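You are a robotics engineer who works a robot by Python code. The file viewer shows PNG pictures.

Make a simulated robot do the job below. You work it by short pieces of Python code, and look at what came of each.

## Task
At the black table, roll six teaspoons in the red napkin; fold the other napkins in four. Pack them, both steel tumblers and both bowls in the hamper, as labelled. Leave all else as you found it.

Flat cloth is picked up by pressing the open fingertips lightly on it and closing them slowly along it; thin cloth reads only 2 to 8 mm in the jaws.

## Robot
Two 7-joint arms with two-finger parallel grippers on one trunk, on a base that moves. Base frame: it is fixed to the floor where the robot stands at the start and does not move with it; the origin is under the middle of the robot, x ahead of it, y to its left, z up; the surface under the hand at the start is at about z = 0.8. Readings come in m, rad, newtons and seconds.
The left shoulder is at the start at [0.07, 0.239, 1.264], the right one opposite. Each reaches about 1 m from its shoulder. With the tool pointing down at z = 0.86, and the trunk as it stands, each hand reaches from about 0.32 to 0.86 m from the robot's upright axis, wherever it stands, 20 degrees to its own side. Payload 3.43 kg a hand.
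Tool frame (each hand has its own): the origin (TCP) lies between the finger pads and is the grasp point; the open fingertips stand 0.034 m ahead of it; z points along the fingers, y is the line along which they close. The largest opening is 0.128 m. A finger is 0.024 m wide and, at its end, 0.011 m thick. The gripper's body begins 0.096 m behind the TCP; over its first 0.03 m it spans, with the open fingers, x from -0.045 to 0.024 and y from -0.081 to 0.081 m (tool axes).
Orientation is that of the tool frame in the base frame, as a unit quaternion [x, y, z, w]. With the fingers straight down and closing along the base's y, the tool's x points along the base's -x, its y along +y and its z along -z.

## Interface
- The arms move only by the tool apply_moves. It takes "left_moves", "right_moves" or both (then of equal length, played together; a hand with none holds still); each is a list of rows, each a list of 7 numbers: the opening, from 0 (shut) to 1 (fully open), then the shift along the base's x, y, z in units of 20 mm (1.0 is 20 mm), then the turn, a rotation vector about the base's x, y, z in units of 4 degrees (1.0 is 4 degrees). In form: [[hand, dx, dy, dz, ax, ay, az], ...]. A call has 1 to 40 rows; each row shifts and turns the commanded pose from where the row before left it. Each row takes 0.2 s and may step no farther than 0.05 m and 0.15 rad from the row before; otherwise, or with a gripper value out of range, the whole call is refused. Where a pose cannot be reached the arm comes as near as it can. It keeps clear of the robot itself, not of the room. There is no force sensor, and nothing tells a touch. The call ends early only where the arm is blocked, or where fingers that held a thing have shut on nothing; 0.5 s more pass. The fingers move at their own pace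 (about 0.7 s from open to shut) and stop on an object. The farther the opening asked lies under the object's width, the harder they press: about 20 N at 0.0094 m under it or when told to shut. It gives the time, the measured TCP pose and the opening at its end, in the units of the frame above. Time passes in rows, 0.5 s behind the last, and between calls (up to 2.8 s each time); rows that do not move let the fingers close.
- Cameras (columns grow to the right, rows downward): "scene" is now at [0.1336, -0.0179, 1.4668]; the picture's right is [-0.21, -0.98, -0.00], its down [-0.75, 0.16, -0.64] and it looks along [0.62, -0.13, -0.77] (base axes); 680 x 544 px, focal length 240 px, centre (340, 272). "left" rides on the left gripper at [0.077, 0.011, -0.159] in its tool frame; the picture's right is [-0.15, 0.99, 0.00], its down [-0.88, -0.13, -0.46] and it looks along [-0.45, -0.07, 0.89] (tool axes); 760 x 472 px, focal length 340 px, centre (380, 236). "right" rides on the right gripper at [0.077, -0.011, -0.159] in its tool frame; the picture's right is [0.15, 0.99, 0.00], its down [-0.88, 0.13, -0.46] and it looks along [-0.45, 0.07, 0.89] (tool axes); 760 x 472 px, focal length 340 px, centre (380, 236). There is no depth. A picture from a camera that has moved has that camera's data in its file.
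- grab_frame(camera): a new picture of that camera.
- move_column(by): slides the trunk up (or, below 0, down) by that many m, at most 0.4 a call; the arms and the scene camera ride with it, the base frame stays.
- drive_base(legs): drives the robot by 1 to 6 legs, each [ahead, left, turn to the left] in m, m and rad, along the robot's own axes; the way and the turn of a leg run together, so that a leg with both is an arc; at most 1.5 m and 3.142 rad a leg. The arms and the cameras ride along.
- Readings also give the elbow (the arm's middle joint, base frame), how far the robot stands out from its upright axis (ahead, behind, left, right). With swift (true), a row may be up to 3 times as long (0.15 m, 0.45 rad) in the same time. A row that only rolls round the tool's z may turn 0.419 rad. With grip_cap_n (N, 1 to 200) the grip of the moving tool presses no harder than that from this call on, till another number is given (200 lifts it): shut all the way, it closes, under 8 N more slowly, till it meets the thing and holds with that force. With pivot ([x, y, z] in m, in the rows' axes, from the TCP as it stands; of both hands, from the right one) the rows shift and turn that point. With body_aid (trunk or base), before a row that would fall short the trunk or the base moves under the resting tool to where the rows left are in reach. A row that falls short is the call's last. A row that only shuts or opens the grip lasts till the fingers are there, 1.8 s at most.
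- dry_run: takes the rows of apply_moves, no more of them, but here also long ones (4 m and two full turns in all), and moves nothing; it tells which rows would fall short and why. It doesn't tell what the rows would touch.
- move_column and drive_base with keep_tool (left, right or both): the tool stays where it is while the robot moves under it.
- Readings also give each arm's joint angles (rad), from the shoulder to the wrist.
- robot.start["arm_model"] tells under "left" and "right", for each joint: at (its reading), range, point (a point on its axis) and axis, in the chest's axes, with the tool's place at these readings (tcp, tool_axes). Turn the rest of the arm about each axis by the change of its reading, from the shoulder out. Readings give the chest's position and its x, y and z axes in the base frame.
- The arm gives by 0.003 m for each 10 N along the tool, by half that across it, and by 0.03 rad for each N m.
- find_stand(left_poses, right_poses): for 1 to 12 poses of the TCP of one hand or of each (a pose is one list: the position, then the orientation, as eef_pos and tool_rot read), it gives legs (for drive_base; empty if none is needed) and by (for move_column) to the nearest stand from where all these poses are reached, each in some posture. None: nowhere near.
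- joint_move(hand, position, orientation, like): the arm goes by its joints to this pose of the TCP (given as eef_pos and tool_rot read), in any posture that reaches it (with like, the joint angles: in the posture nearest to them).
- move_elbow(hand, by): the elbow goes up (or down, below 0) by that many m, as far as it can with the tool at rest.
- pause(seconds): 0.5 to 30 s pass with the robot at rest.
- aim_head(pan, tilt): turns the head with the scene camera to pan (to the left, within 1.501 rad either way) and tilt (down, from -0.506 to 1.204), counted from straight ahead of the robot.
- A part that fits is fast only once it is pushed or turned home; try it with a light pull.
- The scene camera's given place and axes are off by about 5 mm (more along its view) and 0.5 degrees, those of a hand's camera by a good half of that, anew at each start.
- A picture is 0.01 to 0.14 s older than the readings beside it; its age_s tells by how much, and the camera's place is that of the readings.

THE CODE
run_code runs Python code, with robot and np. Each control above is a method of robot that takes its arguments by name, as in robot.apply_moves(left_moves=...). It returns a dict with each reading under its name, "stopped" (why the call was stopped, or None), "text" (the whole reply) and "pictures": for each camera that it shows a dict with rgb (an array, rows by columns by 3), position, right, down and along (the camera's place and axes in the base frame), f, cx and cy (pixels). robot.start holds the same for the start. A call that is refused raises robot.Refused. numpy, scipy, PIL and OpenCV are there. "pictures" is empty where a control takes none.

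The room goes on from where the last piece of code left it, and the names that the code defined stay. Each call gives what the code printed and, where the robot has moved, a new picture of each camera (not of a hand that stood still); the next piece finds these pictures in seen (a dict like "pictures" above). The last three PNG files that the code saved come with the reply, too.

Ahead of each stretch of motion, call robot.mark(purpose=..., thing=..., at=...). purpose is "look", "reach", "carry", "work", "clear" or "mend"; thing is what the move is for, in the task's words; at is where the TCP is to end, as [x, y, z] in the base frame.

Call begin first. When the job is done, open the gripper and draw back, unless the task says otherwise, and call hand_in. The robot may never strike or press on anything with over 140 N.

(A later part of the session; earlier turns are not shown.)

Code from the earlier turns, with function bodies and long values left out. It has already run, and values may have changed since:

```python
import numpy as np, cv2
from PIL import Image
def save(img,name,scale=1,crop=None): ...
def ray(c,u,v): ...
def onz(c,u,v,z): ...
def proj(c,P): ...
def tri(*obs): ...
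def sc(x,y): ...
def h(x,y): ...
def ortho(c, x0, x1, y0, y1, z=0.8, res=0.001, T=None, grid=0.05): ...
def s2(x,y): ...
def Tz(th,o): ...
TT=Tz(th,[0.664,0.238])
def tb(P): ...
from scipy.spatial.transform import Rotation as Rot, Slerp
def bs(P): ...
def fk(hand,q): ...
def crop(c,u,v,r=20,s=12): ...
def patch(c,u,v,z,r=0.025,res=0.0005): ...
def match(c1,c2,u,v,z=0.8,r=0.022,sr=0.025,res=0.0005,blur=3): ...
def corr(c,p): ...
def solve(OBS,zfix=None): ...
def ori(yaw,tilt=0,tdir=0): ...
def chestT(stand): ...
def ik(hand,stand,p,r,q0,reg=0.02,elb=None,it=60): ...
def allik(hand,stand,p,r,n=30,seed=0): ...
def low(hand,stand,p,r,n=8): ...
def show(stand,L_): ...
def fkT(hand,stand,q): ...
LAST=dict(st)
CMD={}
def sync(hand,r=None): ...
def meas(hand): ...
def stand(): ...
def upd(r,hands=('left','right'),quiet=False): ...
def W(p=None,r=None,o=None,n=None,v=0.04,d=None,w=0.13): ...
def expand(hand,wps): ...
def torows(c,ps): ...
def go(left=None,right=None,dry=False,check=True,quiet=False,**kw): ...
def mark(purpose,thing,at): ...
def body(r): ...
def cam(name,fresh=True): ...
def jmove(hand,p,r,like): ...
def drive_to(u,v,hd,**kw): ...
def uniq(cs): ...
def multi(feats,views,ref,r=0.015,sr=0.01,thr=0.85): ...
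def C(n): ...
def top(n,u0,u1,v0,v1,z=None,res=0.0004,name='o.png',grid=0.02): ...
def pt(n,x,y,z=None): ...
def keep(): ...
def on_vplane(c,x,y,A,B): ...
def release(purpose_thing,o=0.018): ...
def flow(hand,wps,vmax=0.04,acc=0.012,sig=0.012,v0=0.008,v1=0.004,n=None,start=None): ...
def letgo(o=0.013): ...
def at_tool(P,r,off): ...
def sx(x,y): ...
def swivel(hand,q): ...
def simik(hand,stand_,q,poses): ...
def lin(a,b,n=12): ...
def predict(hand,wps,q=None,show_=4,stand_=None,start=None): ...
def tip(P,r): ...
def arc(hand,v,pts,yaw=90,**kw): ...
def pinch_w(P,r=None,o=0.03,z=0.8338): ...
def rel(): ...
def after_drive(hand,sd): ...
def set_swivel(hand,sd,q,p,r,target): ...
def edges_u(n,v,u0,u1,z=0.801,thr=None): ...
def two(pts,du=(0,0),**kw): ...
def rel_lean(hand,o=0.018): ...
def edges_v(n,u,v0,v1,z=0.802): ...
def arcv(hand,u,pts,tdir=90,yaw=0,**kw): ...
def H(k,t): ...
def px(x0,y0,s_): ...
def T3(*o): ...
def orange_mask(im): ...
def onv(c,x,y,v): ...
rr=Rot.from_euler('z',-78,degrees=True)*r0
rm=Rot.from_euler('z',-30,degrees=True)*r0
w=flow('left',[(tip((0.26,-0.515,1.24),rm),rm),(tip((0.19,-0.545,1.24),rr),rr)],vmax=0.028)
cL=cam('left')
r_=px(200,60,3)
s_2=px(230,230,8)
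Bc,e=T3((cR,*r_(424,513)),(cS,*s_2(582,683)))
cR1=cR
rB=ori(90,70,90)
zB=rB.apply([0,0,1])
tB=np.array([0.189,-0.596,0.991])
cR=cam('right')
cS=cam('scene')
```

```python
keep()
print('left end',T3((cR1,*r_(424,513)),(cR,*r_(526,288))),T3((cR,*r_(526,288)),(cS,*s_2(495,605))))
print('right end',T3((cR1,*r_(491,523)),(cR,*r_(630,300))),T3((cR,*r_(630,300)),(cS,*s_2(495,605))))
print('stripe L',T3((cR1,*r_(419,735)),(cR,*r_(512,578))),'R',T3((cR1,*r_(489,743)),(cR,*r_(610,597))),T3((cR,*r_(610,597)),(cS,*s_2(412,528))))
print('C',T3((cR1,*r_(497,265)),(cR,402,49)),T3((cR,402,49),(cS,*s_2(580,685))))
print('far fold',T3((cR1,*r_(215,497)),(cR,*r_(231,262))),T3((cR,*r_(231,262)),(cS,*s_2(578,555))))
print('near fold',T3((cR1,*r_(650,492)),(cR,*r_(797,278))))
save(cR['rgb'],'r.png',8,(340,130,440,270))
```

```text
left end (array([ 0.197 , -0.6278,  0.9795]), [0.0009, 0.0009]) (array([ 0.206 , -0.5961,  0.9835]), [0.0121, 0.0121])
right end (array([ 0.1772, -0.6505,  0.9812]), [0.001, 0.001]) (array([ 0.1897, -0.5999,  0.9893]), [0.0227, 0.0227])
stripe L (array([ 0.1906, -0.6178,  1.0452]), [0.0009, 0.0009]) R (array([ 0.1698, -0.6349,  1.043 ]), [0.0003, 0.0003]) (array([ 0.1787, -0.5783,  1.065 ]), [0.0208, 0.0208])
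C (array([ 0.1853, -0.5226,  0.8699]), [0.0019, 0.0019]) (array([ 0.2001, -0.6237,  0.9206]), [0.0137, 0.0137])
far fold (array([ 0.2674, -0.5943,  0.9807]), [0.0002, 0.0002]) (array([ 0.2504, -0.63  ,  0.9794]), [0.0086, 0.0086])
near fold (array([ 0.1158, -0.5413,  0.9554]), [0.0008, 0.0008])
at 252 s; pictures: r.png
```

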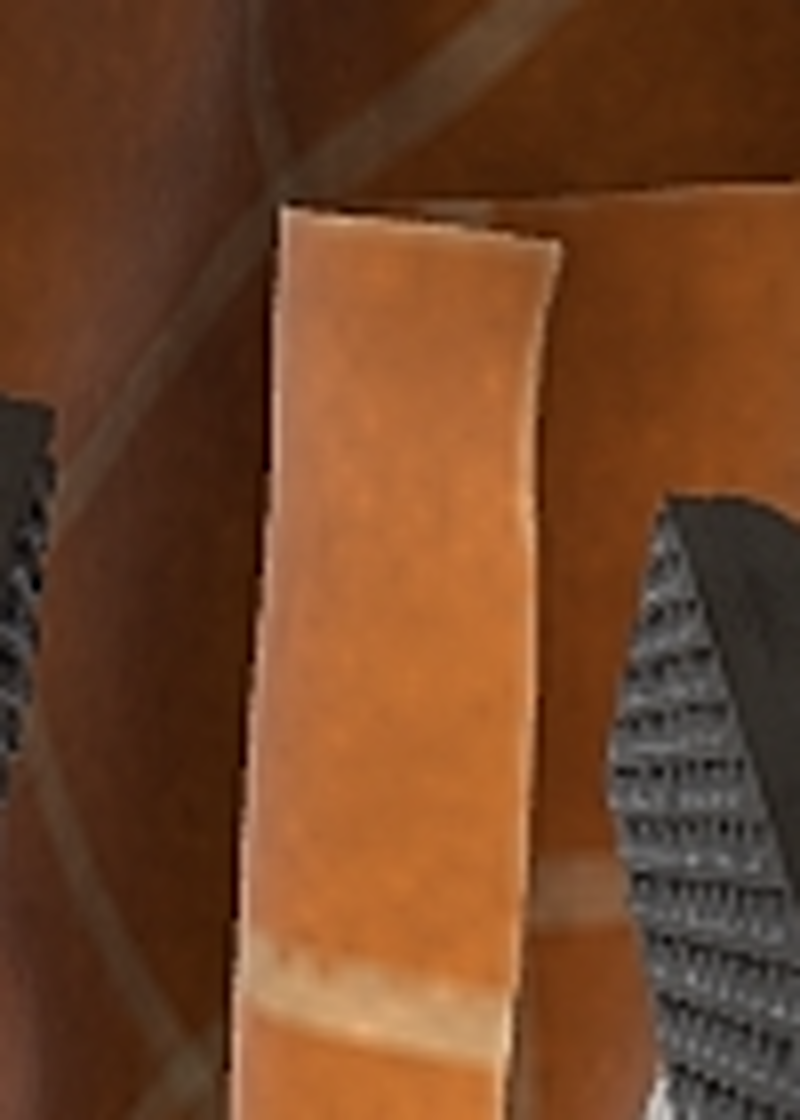

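```python
Bc,e=T3((cR,*r_(630,300)),(cR1,*r_(491,523)),(cS,*s_2(580,685)));print(Bc,e)
print(T3((cR,*r_(526,288)),(cR1,*r_(424,513)),(cS,*s_2(520,625))))
print(T3((cR,*r_(610,597)),(cR1,*r_(489,743)),(cS,*s_2(490,640))),T3((cR,*r_(610,597)),(cS,*s_2(450,570))))
for v in (-0.61,-0.62,-0.63,-0.64): print(onv(cR,*r_(630,300),v),onv(cR,*r_(610,597),v+0.015))
p,r=meas('right')
for sgn in (1,-1): print('finger in scene',(proj(cS,bs(p+r.apply([0,sgn*0.027,0.034])))-(230,230))*8+4)
```

```text
[ 0.1767 -0.6238  0.9798] [0.0032, 0.001, 0.003]
(array([ 0.2011, -0.6038,  0.9799]), [0.0056, 0.0033, 0.0087])
(array([ 0.1656, -0.5983,  1.0486]), [0.0011, 0.0028, 0.0021]) (array([ 0.1735, -0.5886,  1.058 ]), [0.0125, 0.0125])
[ 0.172  -0.61    0.9774] [ 0.1642 -0.595   1.0498]
[ 0.1731 -0.62    0.9786] [ 0.1656 -0.605   1.048 ]
[ 0.1743 -0.63    0.9797] [ 0.167  -0.615   1.0462]
[ 0.1754 -0.64    0.9808] [ 0.1684 -0.625   1.0445]
finger in scene [626.3985 682.1808]
finger in scene [609.6113 561.4164]
at 252 s; pictures: none, as the robot has not moved
```

```python
tB=np.array([0.183,-0.600,0.990])
go(right=[W(tip(tB-0.025*zB,rB),o=0.05,n=2),W(tip(tB,rB),n=3),W(d=(0,0.0003,0),o=0.025,n=1),W(d=(0,0.0003,0),o=0.0,n=1),W(n=3)])
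cR=cam('right');cS=cam('scene')
save(cR['rgb'],'r.png',3,(200,60,550,380))
save(cS['rgb'],'s.png',8,(230,230,350,360))
```

```text
255.6 right p [ 0.1824 -0.6298  1.0023] err mm [-0.6  1.6  0.7] deg [-0.1  0.2  0. ] open 0.0019 elb [-0.1  -1.05  1.08] q [ 0.4   0.45 -0.7   1.66  1.66 -0.99 -1.18]
at 256 s; pictures: scene, right, r.png, s.png
```

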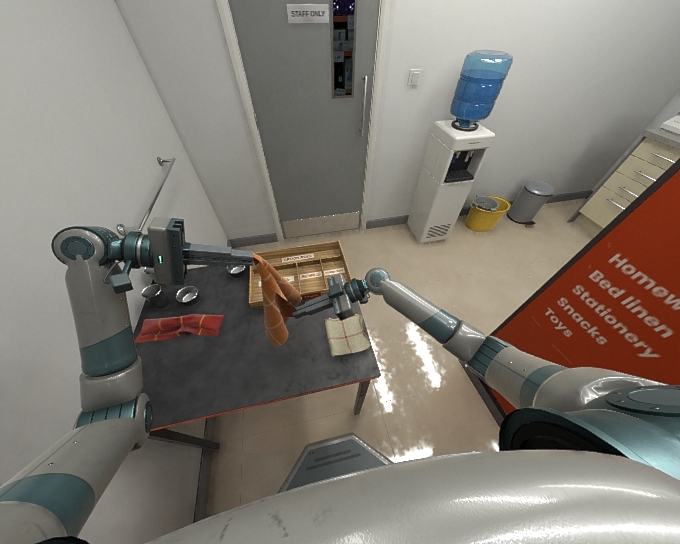

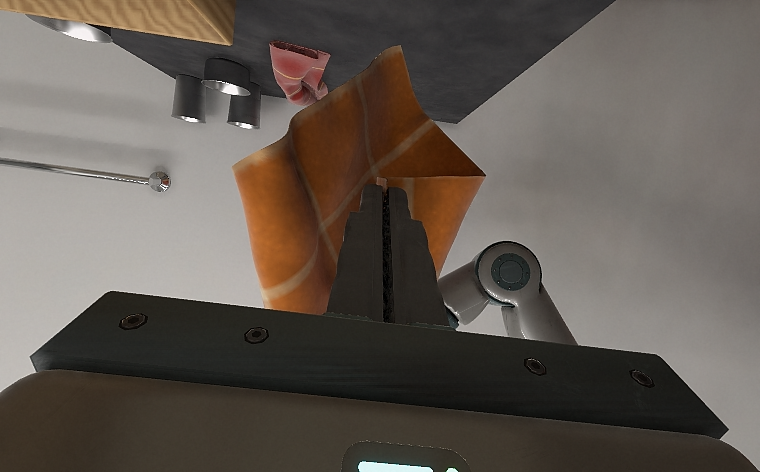

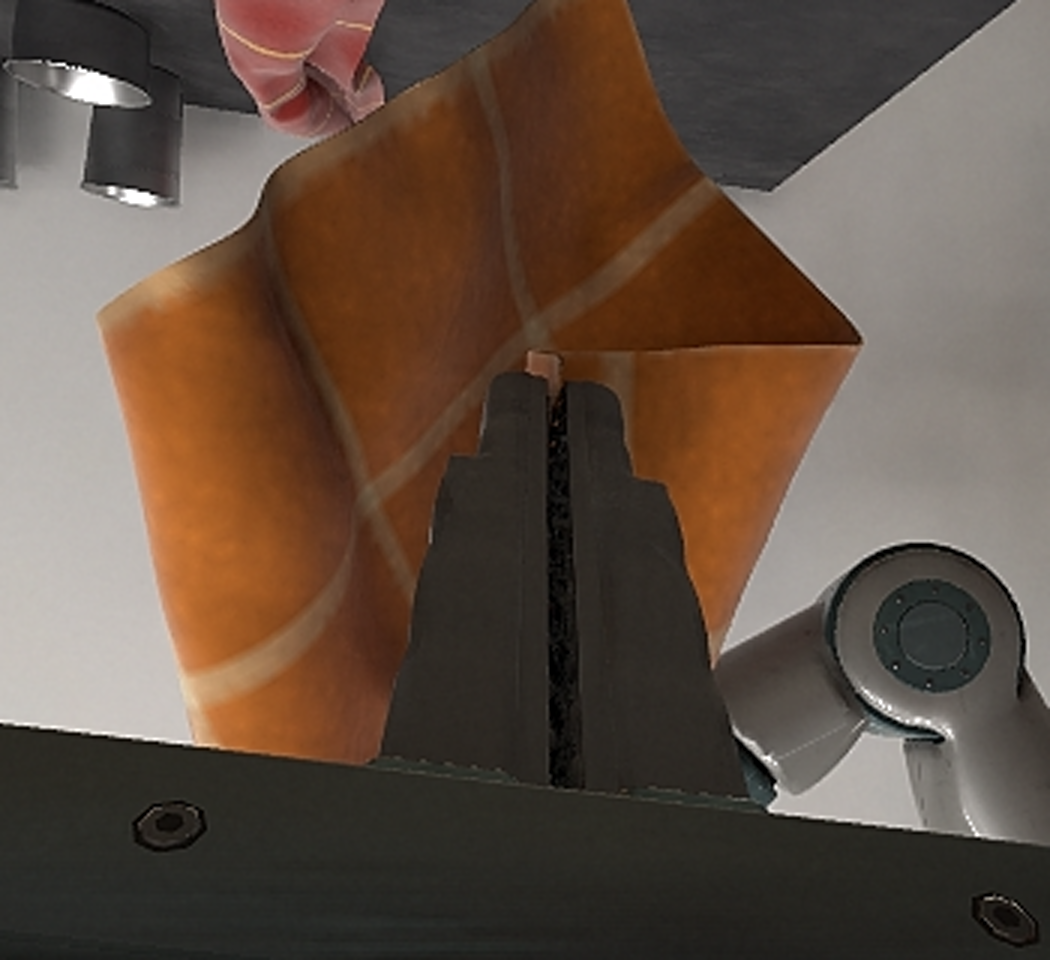

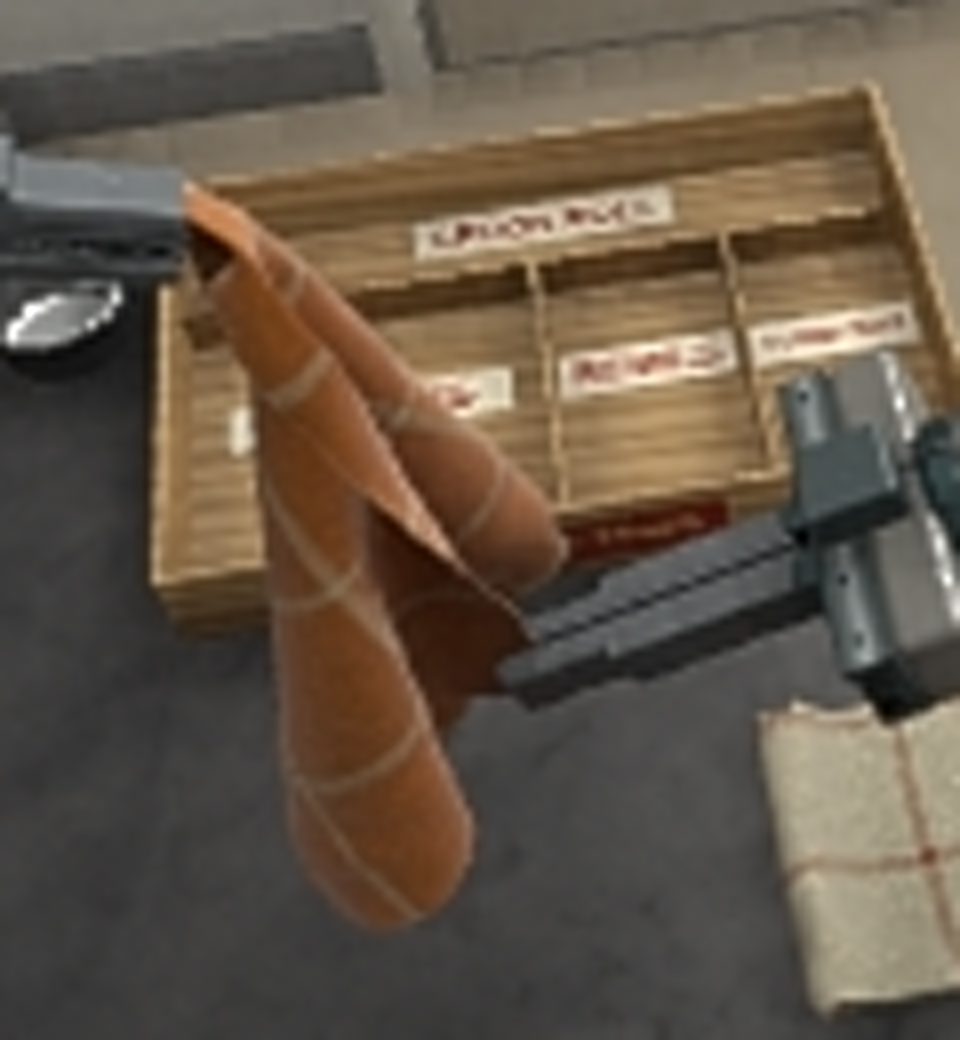

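```python
keep()
def tip_of(hand): c=CMD[hand];return c['p']+c['r'].apply([0,0,0.034])
def pair(tL,rL,tR,rR,n,dmax=0.255,bulge=(0,0,0)):
    a0,b0=tip_of('left'),tip_of('right');ra,rb=CMD['left']['r'],CMD['right']['r']
    wa=(rL*ra.inv()).as_rotvec();wb=(rR*rb.inv()).as_rotvec();wl=[];wr=[]
    d0=np.linalg.norm(a0-b0);d1=np.linalg.norm(np.array(tL)-tR)
    for i in range(1,n+1):
        x=i/n;t=x*x*(3-2*x)*0.7+0.3*x
        a=a0+(np.array(tL)-a0)*t;b=b0+(np.array(tR)-b0)*t;m=(a+b)/2+np.array(bulge)*np.sin(np.pi*t);d=(a-b)/np.linalg.norm(a-b)
        L_=d0+(d1-d0)*t-0.02*np.sin(np.pi*t)
        r1=Rot.from_rotvec(wa*t)*ra;r2=Rot.from_rotvec(wb*t)*rb
        wl.append(W(tip(m+d*L_/2,r1),r1,n=1));wr.append(W(tip(m-d*L_/2,r2),r2,n=1))
    return wl,wr
r45=ori(90,45,0)
wl,wr=pair((0.27,-0.365,1.14),r45,(0.27,-0.617,1.14),r45,20)
predict('left',wl,show_=5);predict('right',wr,show_=5)
mark('work','orange napkin, spread it',wr[-1]['p'])
go(left=wl,right=wr)
save(cam('scene')['rgb'],'s.png',5,(170,200,370,380))
```

```text
0 [ 0.19  -0.509  1.251] q [ 0.49  0.35  0.    2.01  1.63 -1.68  1.1 ] e0.000 elb [-0.05 -0.25  1.09] wr [ 0.18 -0.29  1.33]
5 [ 0.199 -0.467  1.242] q [ 0.42  0.42  0.06  2.16  1.43 -1.62  1.32] e0.000 elb [-0.08 -0.22  1.09] wr [ 0.12 -0.27  1.35]
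10 [ 0.215 -0.409  1.213] q [ 0.34  0.46  0.07  2.32  1.02 -1.64  1.63] e0.000 elb [-0.11 -0.21  1.08] wr [ 0.07 -0.28  1.35]
15 [ 0.235 -0.375  1.178] q [ 0.34  0.42 -0.07  2.37  0.52 -1.77  1.87] e0.000 elb [-0.11 -0.23  1.07] wr [ 0.07 -0.33  1.34]
19 [ 0.246 -0.365  1.164] q [ 0.37  0.38 -0.17  2.34  0.29 -1.84  1.96] e0.000 elb [-0.1  -0.25  1.07] wr [ 0.08 -0.36  1.33]
left rows 20 max elbow v -0.207, min elbow z 1.068, max wrist v -0.268, min j6 -1.84, max err 0.000
0 [ 0.184 -0.632  1.004] q [ 0.4   0.46 -0.71  1.67  1.63 -0.98 -1.16] e0.000 elb [-0.09 -1.05  1.08] wr [ 0.18 -0.85  1.09]
5 [ 0.198 -0.637  1.034] q [ 0.48  0.52 -0.79  1.91  1.18 -0.99 -0.75] e0.000 elb [-0.07 -1.07  1.1 ] wr [ 0.16 -0.83  1.17]
10 [ 0.217 -0.641  1.091] q [ 0.65  0.44 -0.9   2.13  0.65 -1.39 -0.38] e0.000 elb [-0.01 -1.04  1.13] wr [ 0.12 -0.76  1.27]
15 [ 0.237 -0.628  1.145] q [ 0.85  0.26 -1.09  2.15  0.34 -1.83 -0.29] e0.000 elb [ 0.06 -0.96  1.16] wr [ 0.09 -0.66  1.32]
19 [ 0.246 -0.617  1.164] q [ 0.94  0.18 -1.19  2.09  0.23 -1.98 -0.29] e0.000 elb [ 0.08 -0.92  1.19] wr [ 0.08 -0.62  1.33]
right rows 20 max elbow v -0.923, min elbow z 1.077, max wrist v -0.617, min j6 -1.98, max err 0.000
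262.0 left p [ 0.2464 -0.3624  1.163 ] err mm [ 0.4  2.6 -1. ] deg [-0.3 -0.1 -0.1] open 0.0019 elb [-0.1  -0.25  1.07] q [ 0.37  0.38 -0.15  2.35  0.29 -1.84  1.95]
262.0 right p [ 0.2446 -0.6156  1.1644] err mm [-1.4  1.4  0.4] deg [-0.1 -0.2 -0. ] open 0.0019 elb [ 0.08 -0.92  1.19] q [ 0.95  0.18 -1.19  2.1   0.23 -1.99 -0.28]
at 262 s; pictures: scene, right, left, s.png
```

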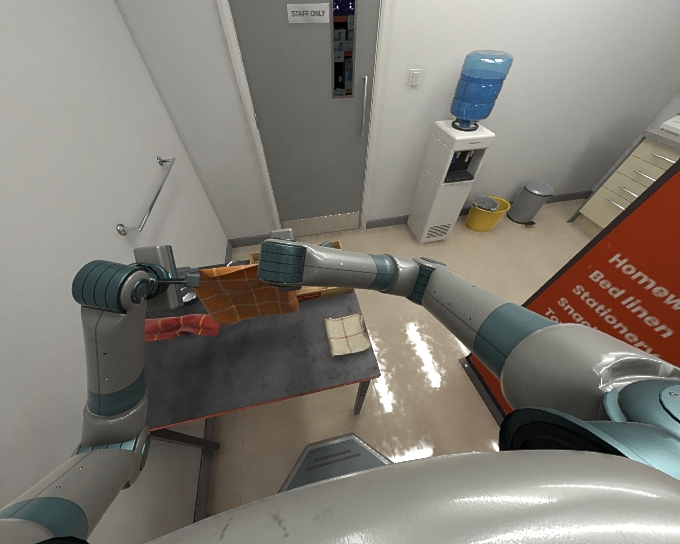

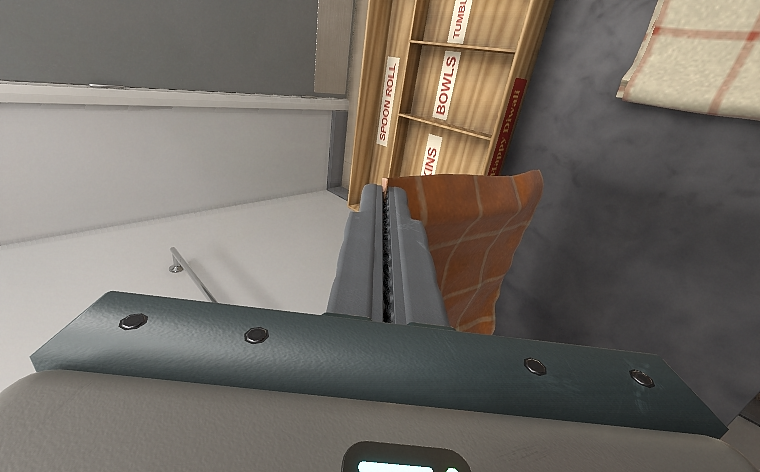

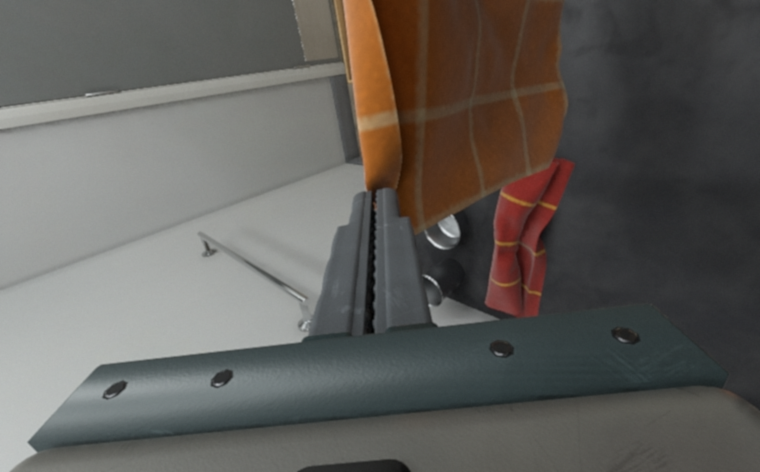

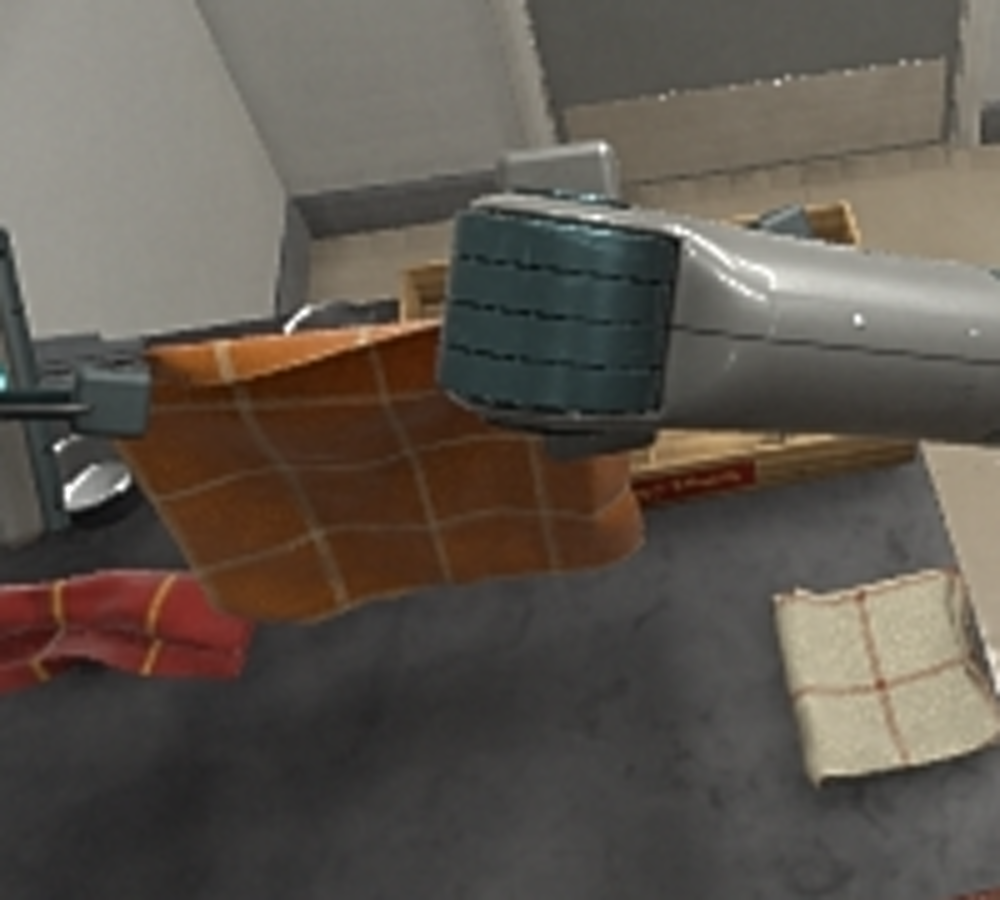

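```python
keep()
pts=[(0.30,1.105,45),(0.285,1.07,45),(0.187,0.975,45),(0.097,0.872,45),(0.043,0.815,45)]
wl=arc('left',-0.365,pts,vmax=0.028,n=22);wr=arc('right',-0.621,[(u-0.002,z,t) for u,z,t in pts],vmax=0.028,n=22)
predict('left',wl,show_=7);predict('right',wr,show_=7)
mark('work','orange napkin, lay it flat',wr[-1]['p'])
go(left=wl,right=wr,dry=True)
```

```text
0 [ 0.253 -0.365  1.156] q [ 0.36  0.37 -0.17  2.32  0.27 -1.82  1.95] e0.000 elb [-0.1  -0.25  1.06] wr [ 0.09 -0.37  1.32]
7 [ 0.207 -0.365  1.041] q [ 0.04  0.38 -0.18  2.29  0.15 -1.49  1.95] e0.000 elb [-0.22 -0.25  1.03] wr [ 0.04 -0.37  1.21]
14 [ 0.099 -0.365  0.926] q [-0.36  0.37 -0.18  2.26 -0.01 -1.09  1.98] e0.000 elb [-0.38 -0.25  1.04] wr [-0.07 -0.37  1.09]
21 [ 0.019 -0.365  0.839] q [-0.58  0.32 -0.17  2.11 -0.14 -0.74  2.01] e0.000 elb [-0.47 -0.27  1.07] wr [-0.15 -0.37  1.01]
left rows 22 max elbow v -0.247, min elbow z 1.027, max wrist v -0.365, min j6 -1.82, max err 0.000
0 [ 0.252 -0.618  1.156] q [ 0.94  0.19 -1.2   2.07  0.23 -1.95 -0.29] e0.000 elb [ 0.08 -0.93  1.19] wr [ 0.09 -0.62  1.32]
7 [ 0.204 -0.621  1.041] q [ 0.75  0.24 -1.36  2.05  0.02 -1.82 -0.19] e0.000 elb [ 0.03 -0.95  1.13] wr [ 0.04 -0.62  1.21]
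14 [ 0.097 -0.621  0.925] q [ 0.54  0.26 -1.57  2.02 -0.25 -1.76 -0.04] e0.000 elb [-0.05 -0.96  1.07] wr [-0.07 -0.62  1.09]
21 [ 0.017 -0.621  0.839] q [ 0.39  0.25 -1.71  1.88 -0.43 -1.68  0.1 ] e0.000 elb [-0.11 -0.96  1.04] wr [-0.15 -0.62  1.01]
right rows 22 max elbow v -0.927, min elbow z 1.036, max wrist v -0.618, min j6 -1.95, max err 0.000
dry ok 22
at 263 s; pictures: scene
```

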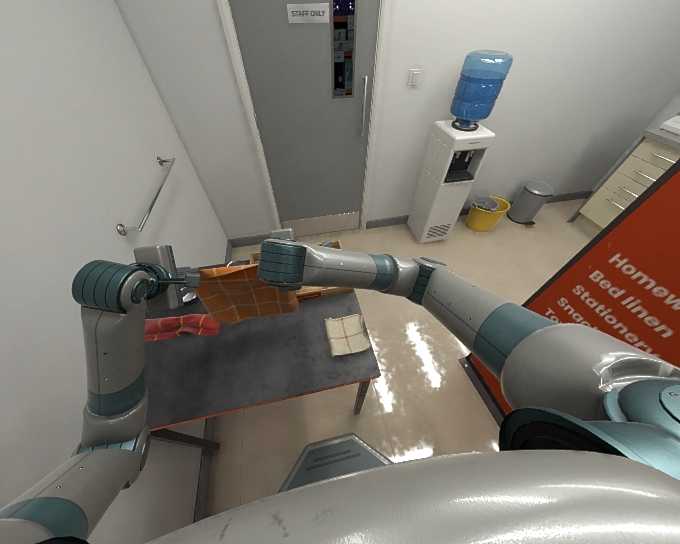

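```python
pts=[(0.30,1.105,45),(0.285,1.07,45),(0.187,0.975,42),(0.097,0.872,38),(0.045,0.815,35)]
wl=arc('left',-0.365,pts,vmax=0.028,n=22);wr=arc('right',-0.621,[(u-0.002,z,t) for u,z,t in pts],vmax=0.028,n=22)
go(left=wl,right=wr)
top(cam('scene'),-0.03,0.40,-0.72,-0.26,z=0.802,res=0.0005)
```

```text
267.9 left p [ 0.0254 -0.3634  0.8426] err mm [-0.1  1.6 -0.3] deg [-0.1  0.1  0. ] open 0.0015 elb [-0.43 -0.26  1.06] q [-0.47  0.37 -0.19  2.16  0.   -1.04  1.98]
267.9 right p [ 0.022  -0.6207  0.8432] err mm [-1.5  0.3  0.3] deg [-0.  -0.3 -0.1] open 0.0019 elb [-0.11 -0.96  1.04] q [ 0.41  0.26 -1.6   1.93 -0.22 -1.67  0.01]
at 268 s; pictures: scene, right, left, o.png
```

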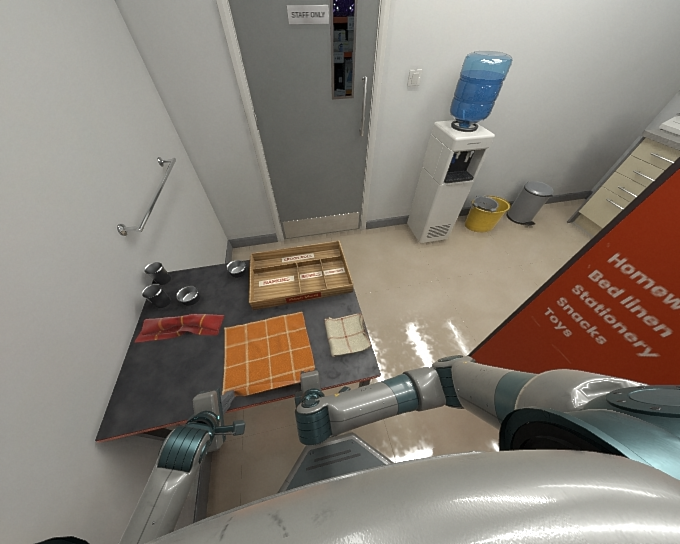

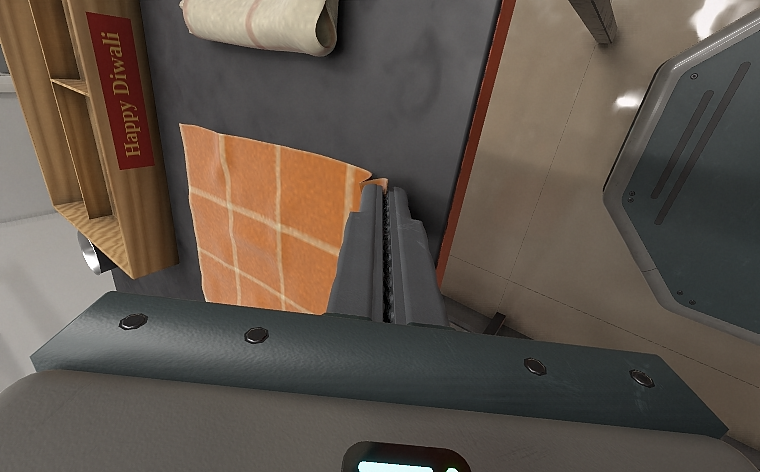

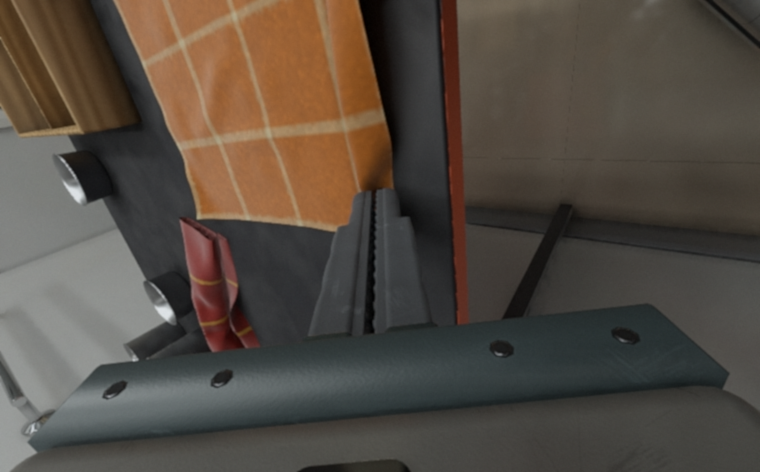

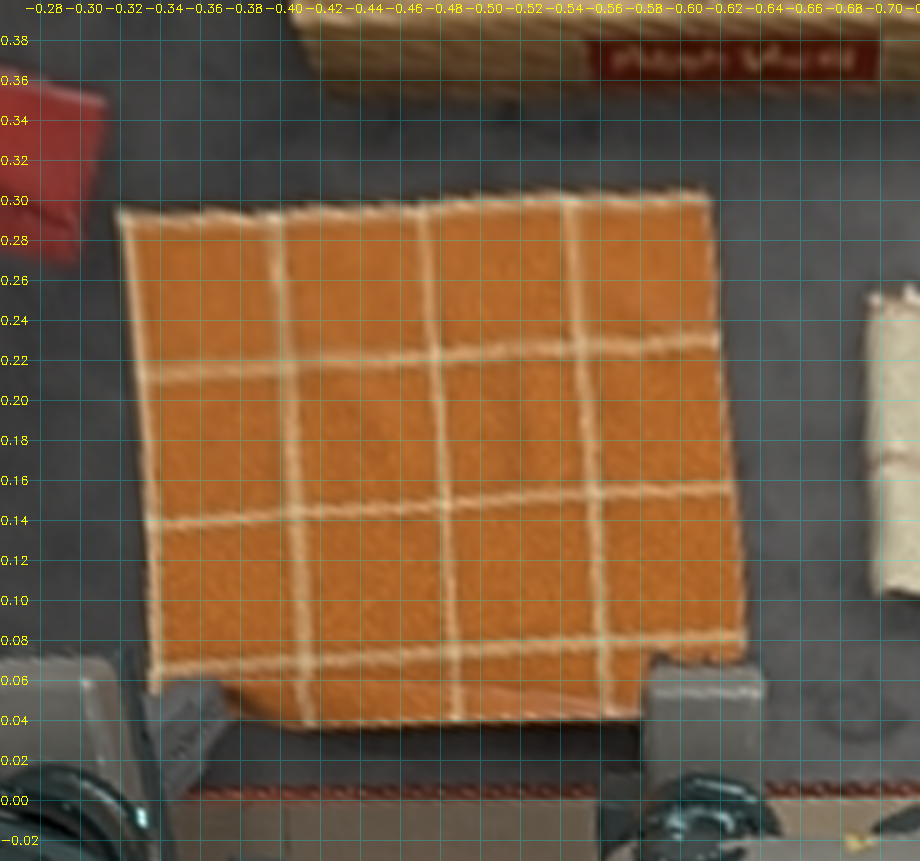

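```python
keep()
wl,sL,zl=rel_lean('left',0.016);wr,sR,zr=rel_lean('right',0.018)
wl+=flow('left',[(sL['p']+(-0.03,0,0.008),),(sL['p']+(-0.03,0,0.055),),((0.142,-0.378,0.89),ori(93),0.034)],start=sL,vmax=0.03,n=16)
wr+=flow('right',[(sR['p']+(-0.025,0,0.01),),(sR['p']+(-0.025,0,0.055),),((0.154,-0.578,0.89),ori(93),0.034)],start=sR,vmax=0.03,n=16)
predict('left',wl,show_=0);predict('right',wr,show_=0)
mark('reach','orange napkin, middle line',(0.154,-0.578,0.89))
go(left=wl,right=wr)
a=ortho(cam('right'),-0.04,0.34,-0.66,-0.46,z=0.801,res=0.0004,T=TT,grid=0.02);b=ortho(cam('left'),-0.04,0.34,-0.49,-0.29,z=0.801,res=0.0004,T=TT,grid=0.02)
Image.fromarray(np.hstack([b,a])).save('o.png')
```

```text
left rows 19 max elbow v -0.244, min elbow z 1.021, max wrist v -0.365, min j6 -1.96, max err 0.000
right rows 19 max elbow v -0.881, min elbow z 1.037, max wrist v -0.578, min j6 -1.86, max err 0.000
273.1 left p [ 0.1415 -0.3764  0.8893] err mm [-0.5  1.6 -0.7] deg [-0.1  0.   0.3] open 0.0316 elb [-0.17 -0.29  1.03] q [ 0.18  0.29 -0.23  1.86  0.35 -1.96  1.94]
273.1 right p [ 0.1532 -0.576   0.8906] err mm [-0.8  2.   0.6] deg [-0.1  0.  -0. ] open 0.0335 elb [ 0.   -0.88  1.1 ] q [ 0.67  0.07 -1.16  1.53  0.64 -1.73 -0.44]
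at 273 s; pictures: scene, right, left, o.png
```

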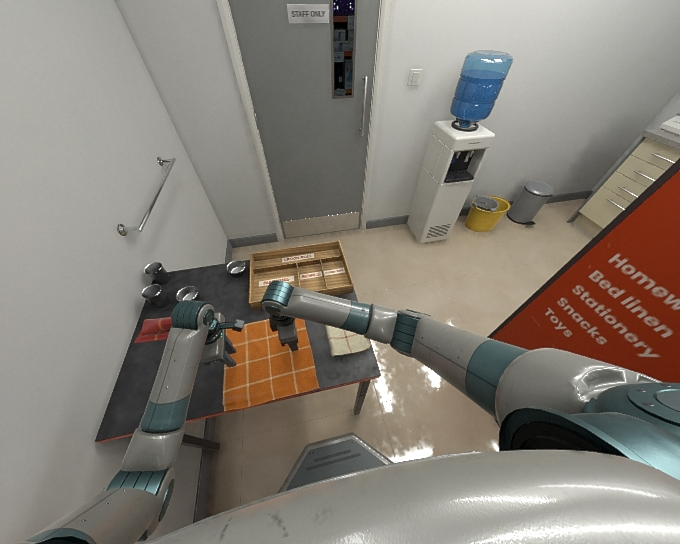

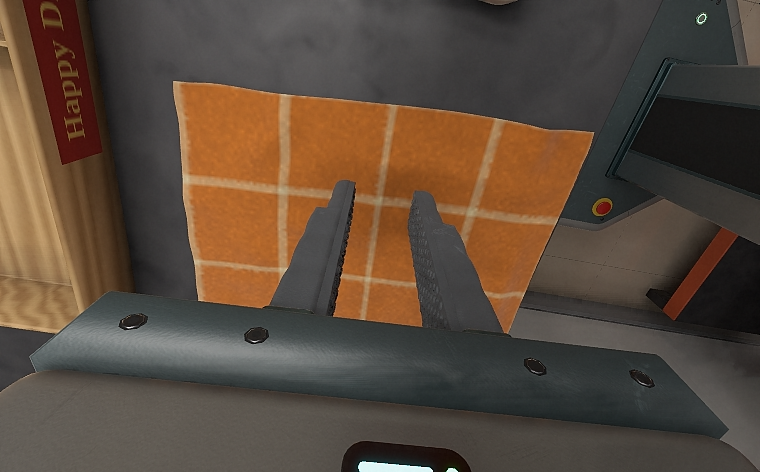

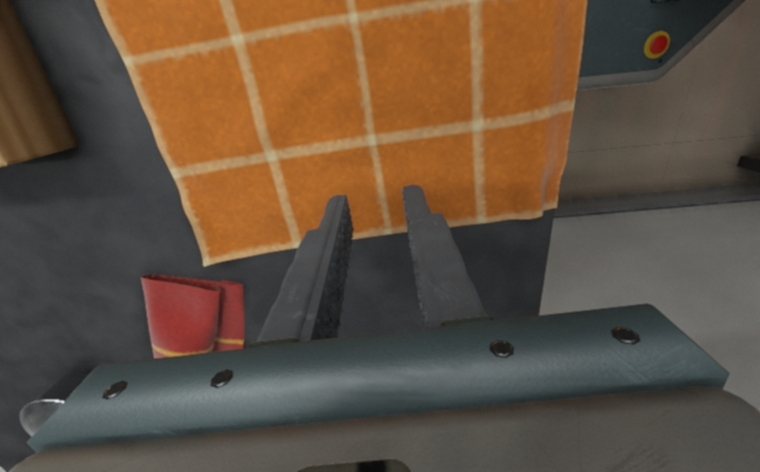

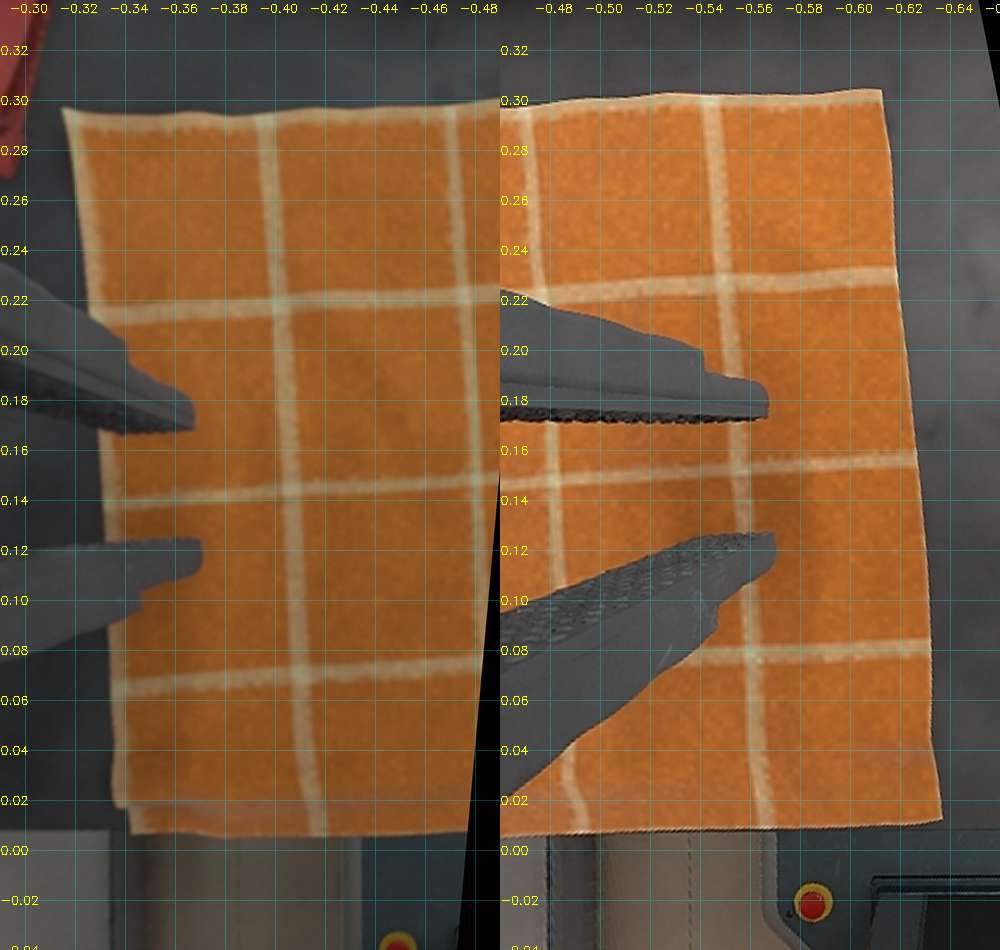

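```python
keep()
mark('reach','orange napkin, middle line',(0.1547,-0.578,0.834))
go(left=pinch_w((0.146,-0.378),o=0.034,z=0.8335),right=pinch_w((0.1547,-0.578),o=0.034,z=0.8335))
print(LAST['left_opening'],LAST['right_opening'])
def two2(ptsL,vL,vR,du,yaw0,**kw):
    out=[]
    for hand,v,sg in (('left',vL,-1),('right',vR,1)):
        out.append(flow(hand,[(tip((u+sg*du*k,v,z),ori(90+yaw0*k,t,0)),ori(90+yaw0*k,t,0)) for u,z,t,k in ptsL],**kw))
    return out
wl,wr=two2([(0.152,0.87,8,1),(0.18,0.938,22,0.6),(0.255,0.955,28,0)],-0.378,-0.5785,0.0044,3,vmax=0.025,n=14)
predict('left',wl,show_=0);predict('right',wr,show_=0)
mark('work','orange napkin, first fold',wr[-1]['p'])
if min(LAST['left_opening'],LAST['right_opening'])>0.001:
    go(left=wl,right=wr)
save(cam('scene')['rgb'],'s.png',6,(190,270,350,400))
```

```text
281.1 left p [ 0.1458 -0.3767  0.8352] err mm [-0.2  1.3  1.5] deg [-0.1 -0.2  0.3] open 0.0019 elb [-0.18 -0.29  1.02] q [ 0.16  0.28 -0.26  1.73  0.32 -1.8   1.92]
281.1 right p [ 0.1541 -0.5765  0.8348] err mm [-0.6  1.5  1.1] deg [-0.1  0.  -0. ] open 0.0019 elb [-0.01 -0.87  1.09] q [ 0.63  0.06 -1.19  1.39  0.6  -1.6  -0.49]
0.0019 0.0019
left rows 14 max elbow v -0.267, min elbow z 1.025, max wrist v -0.378, min j6 -1.86, max err 0.000
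right rows 14 max elbow v -0.878, min elbow z 1.090, max wrist v -0.578, min j6 -1.80, max err 0.000
284.4 left p [ 0.2391 -0.3761  0.9842] err mm [ 0.1  1.9 -0.8] deg [-0.3 -0.1  0.2] open 0.0019 elb [-0.16 -0.27  1.04] q [ 0.22  0.32 -0.23  2.03  0.25 -1.68  1.91]
284.4 right p [ 0.2386 -0.5761  0.9851] err mm [-0.5  2.4  0.1] deg [-0.1 -0.2  0.1] open 0.0019 elb [ 0.03 -0.9   1.13] q [ 0.77  0.11 -1.23  1.73  0.3  -1.71 -0.31]
at 285 s; pictures: scene, right, left, s.png
```

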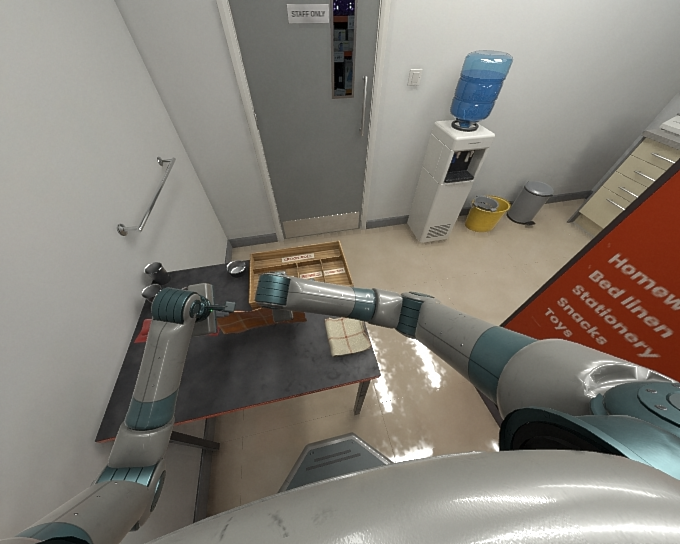

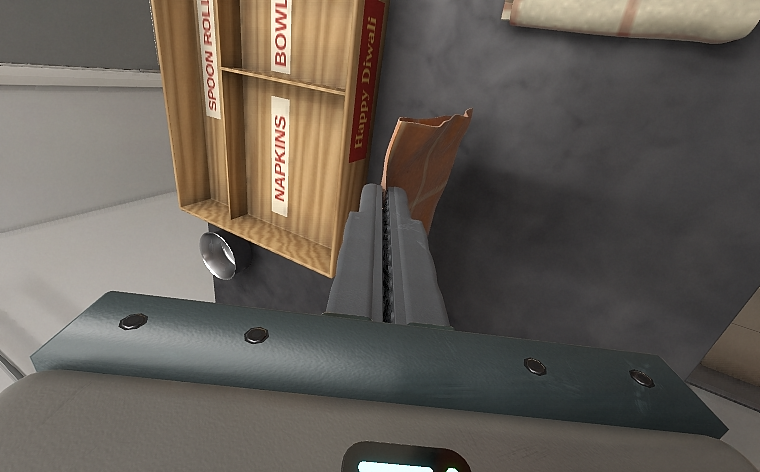

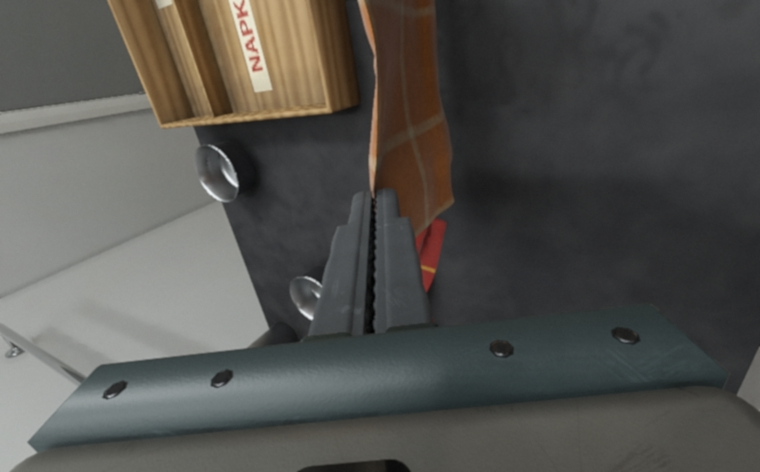

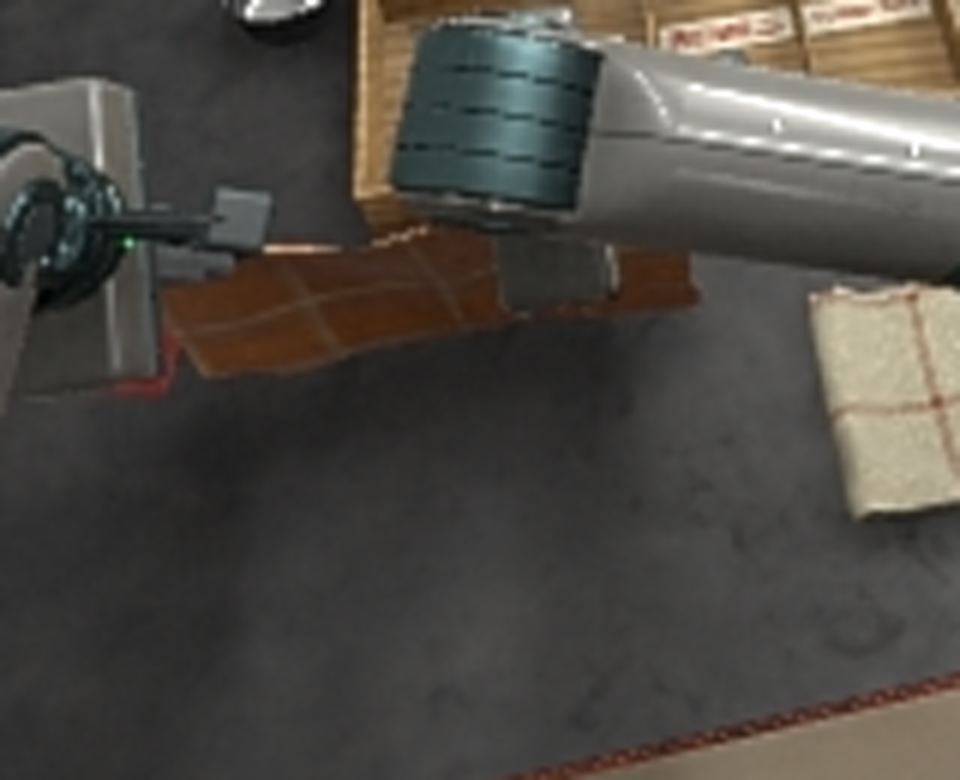

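```python
import time, inspect
print(stand(), meas('left'), meas('right'))
cs=cam('scene'); cl=cam('left'); cr=cam('right')
save(cs['rgb'],'s.png',2); save(cl['rgb'],'l.png',1.5); save(cr['rgb'],'r.png',1.5)
```

```text
(np.float64(-0.34476601612721564), np.float64(-0.640493867358438), np.float64(0.3772923252246357), 0.16439999999999988) (array([ 0.2391, -0.3761,  0.9842]), Rotation.from_matrix(array([[ 0.0027, -0.8819,  0.4715],
                            [-1.    , -0.0046, -0.0029],
                            [ 0.0047, -0.4715, -0.8819]]))) (array([ 0.2386, -0.5761,  0.9851]), Rotation.from_matrix(array([[ 0.0013, -0.8814,  0.4724],
                            [-1.    , -0.0024, -0.0016],
                            [ 0.0025, -0.4724, -0.8814]])))
at 285 s; pictures: s.png, l.png, r.png
```

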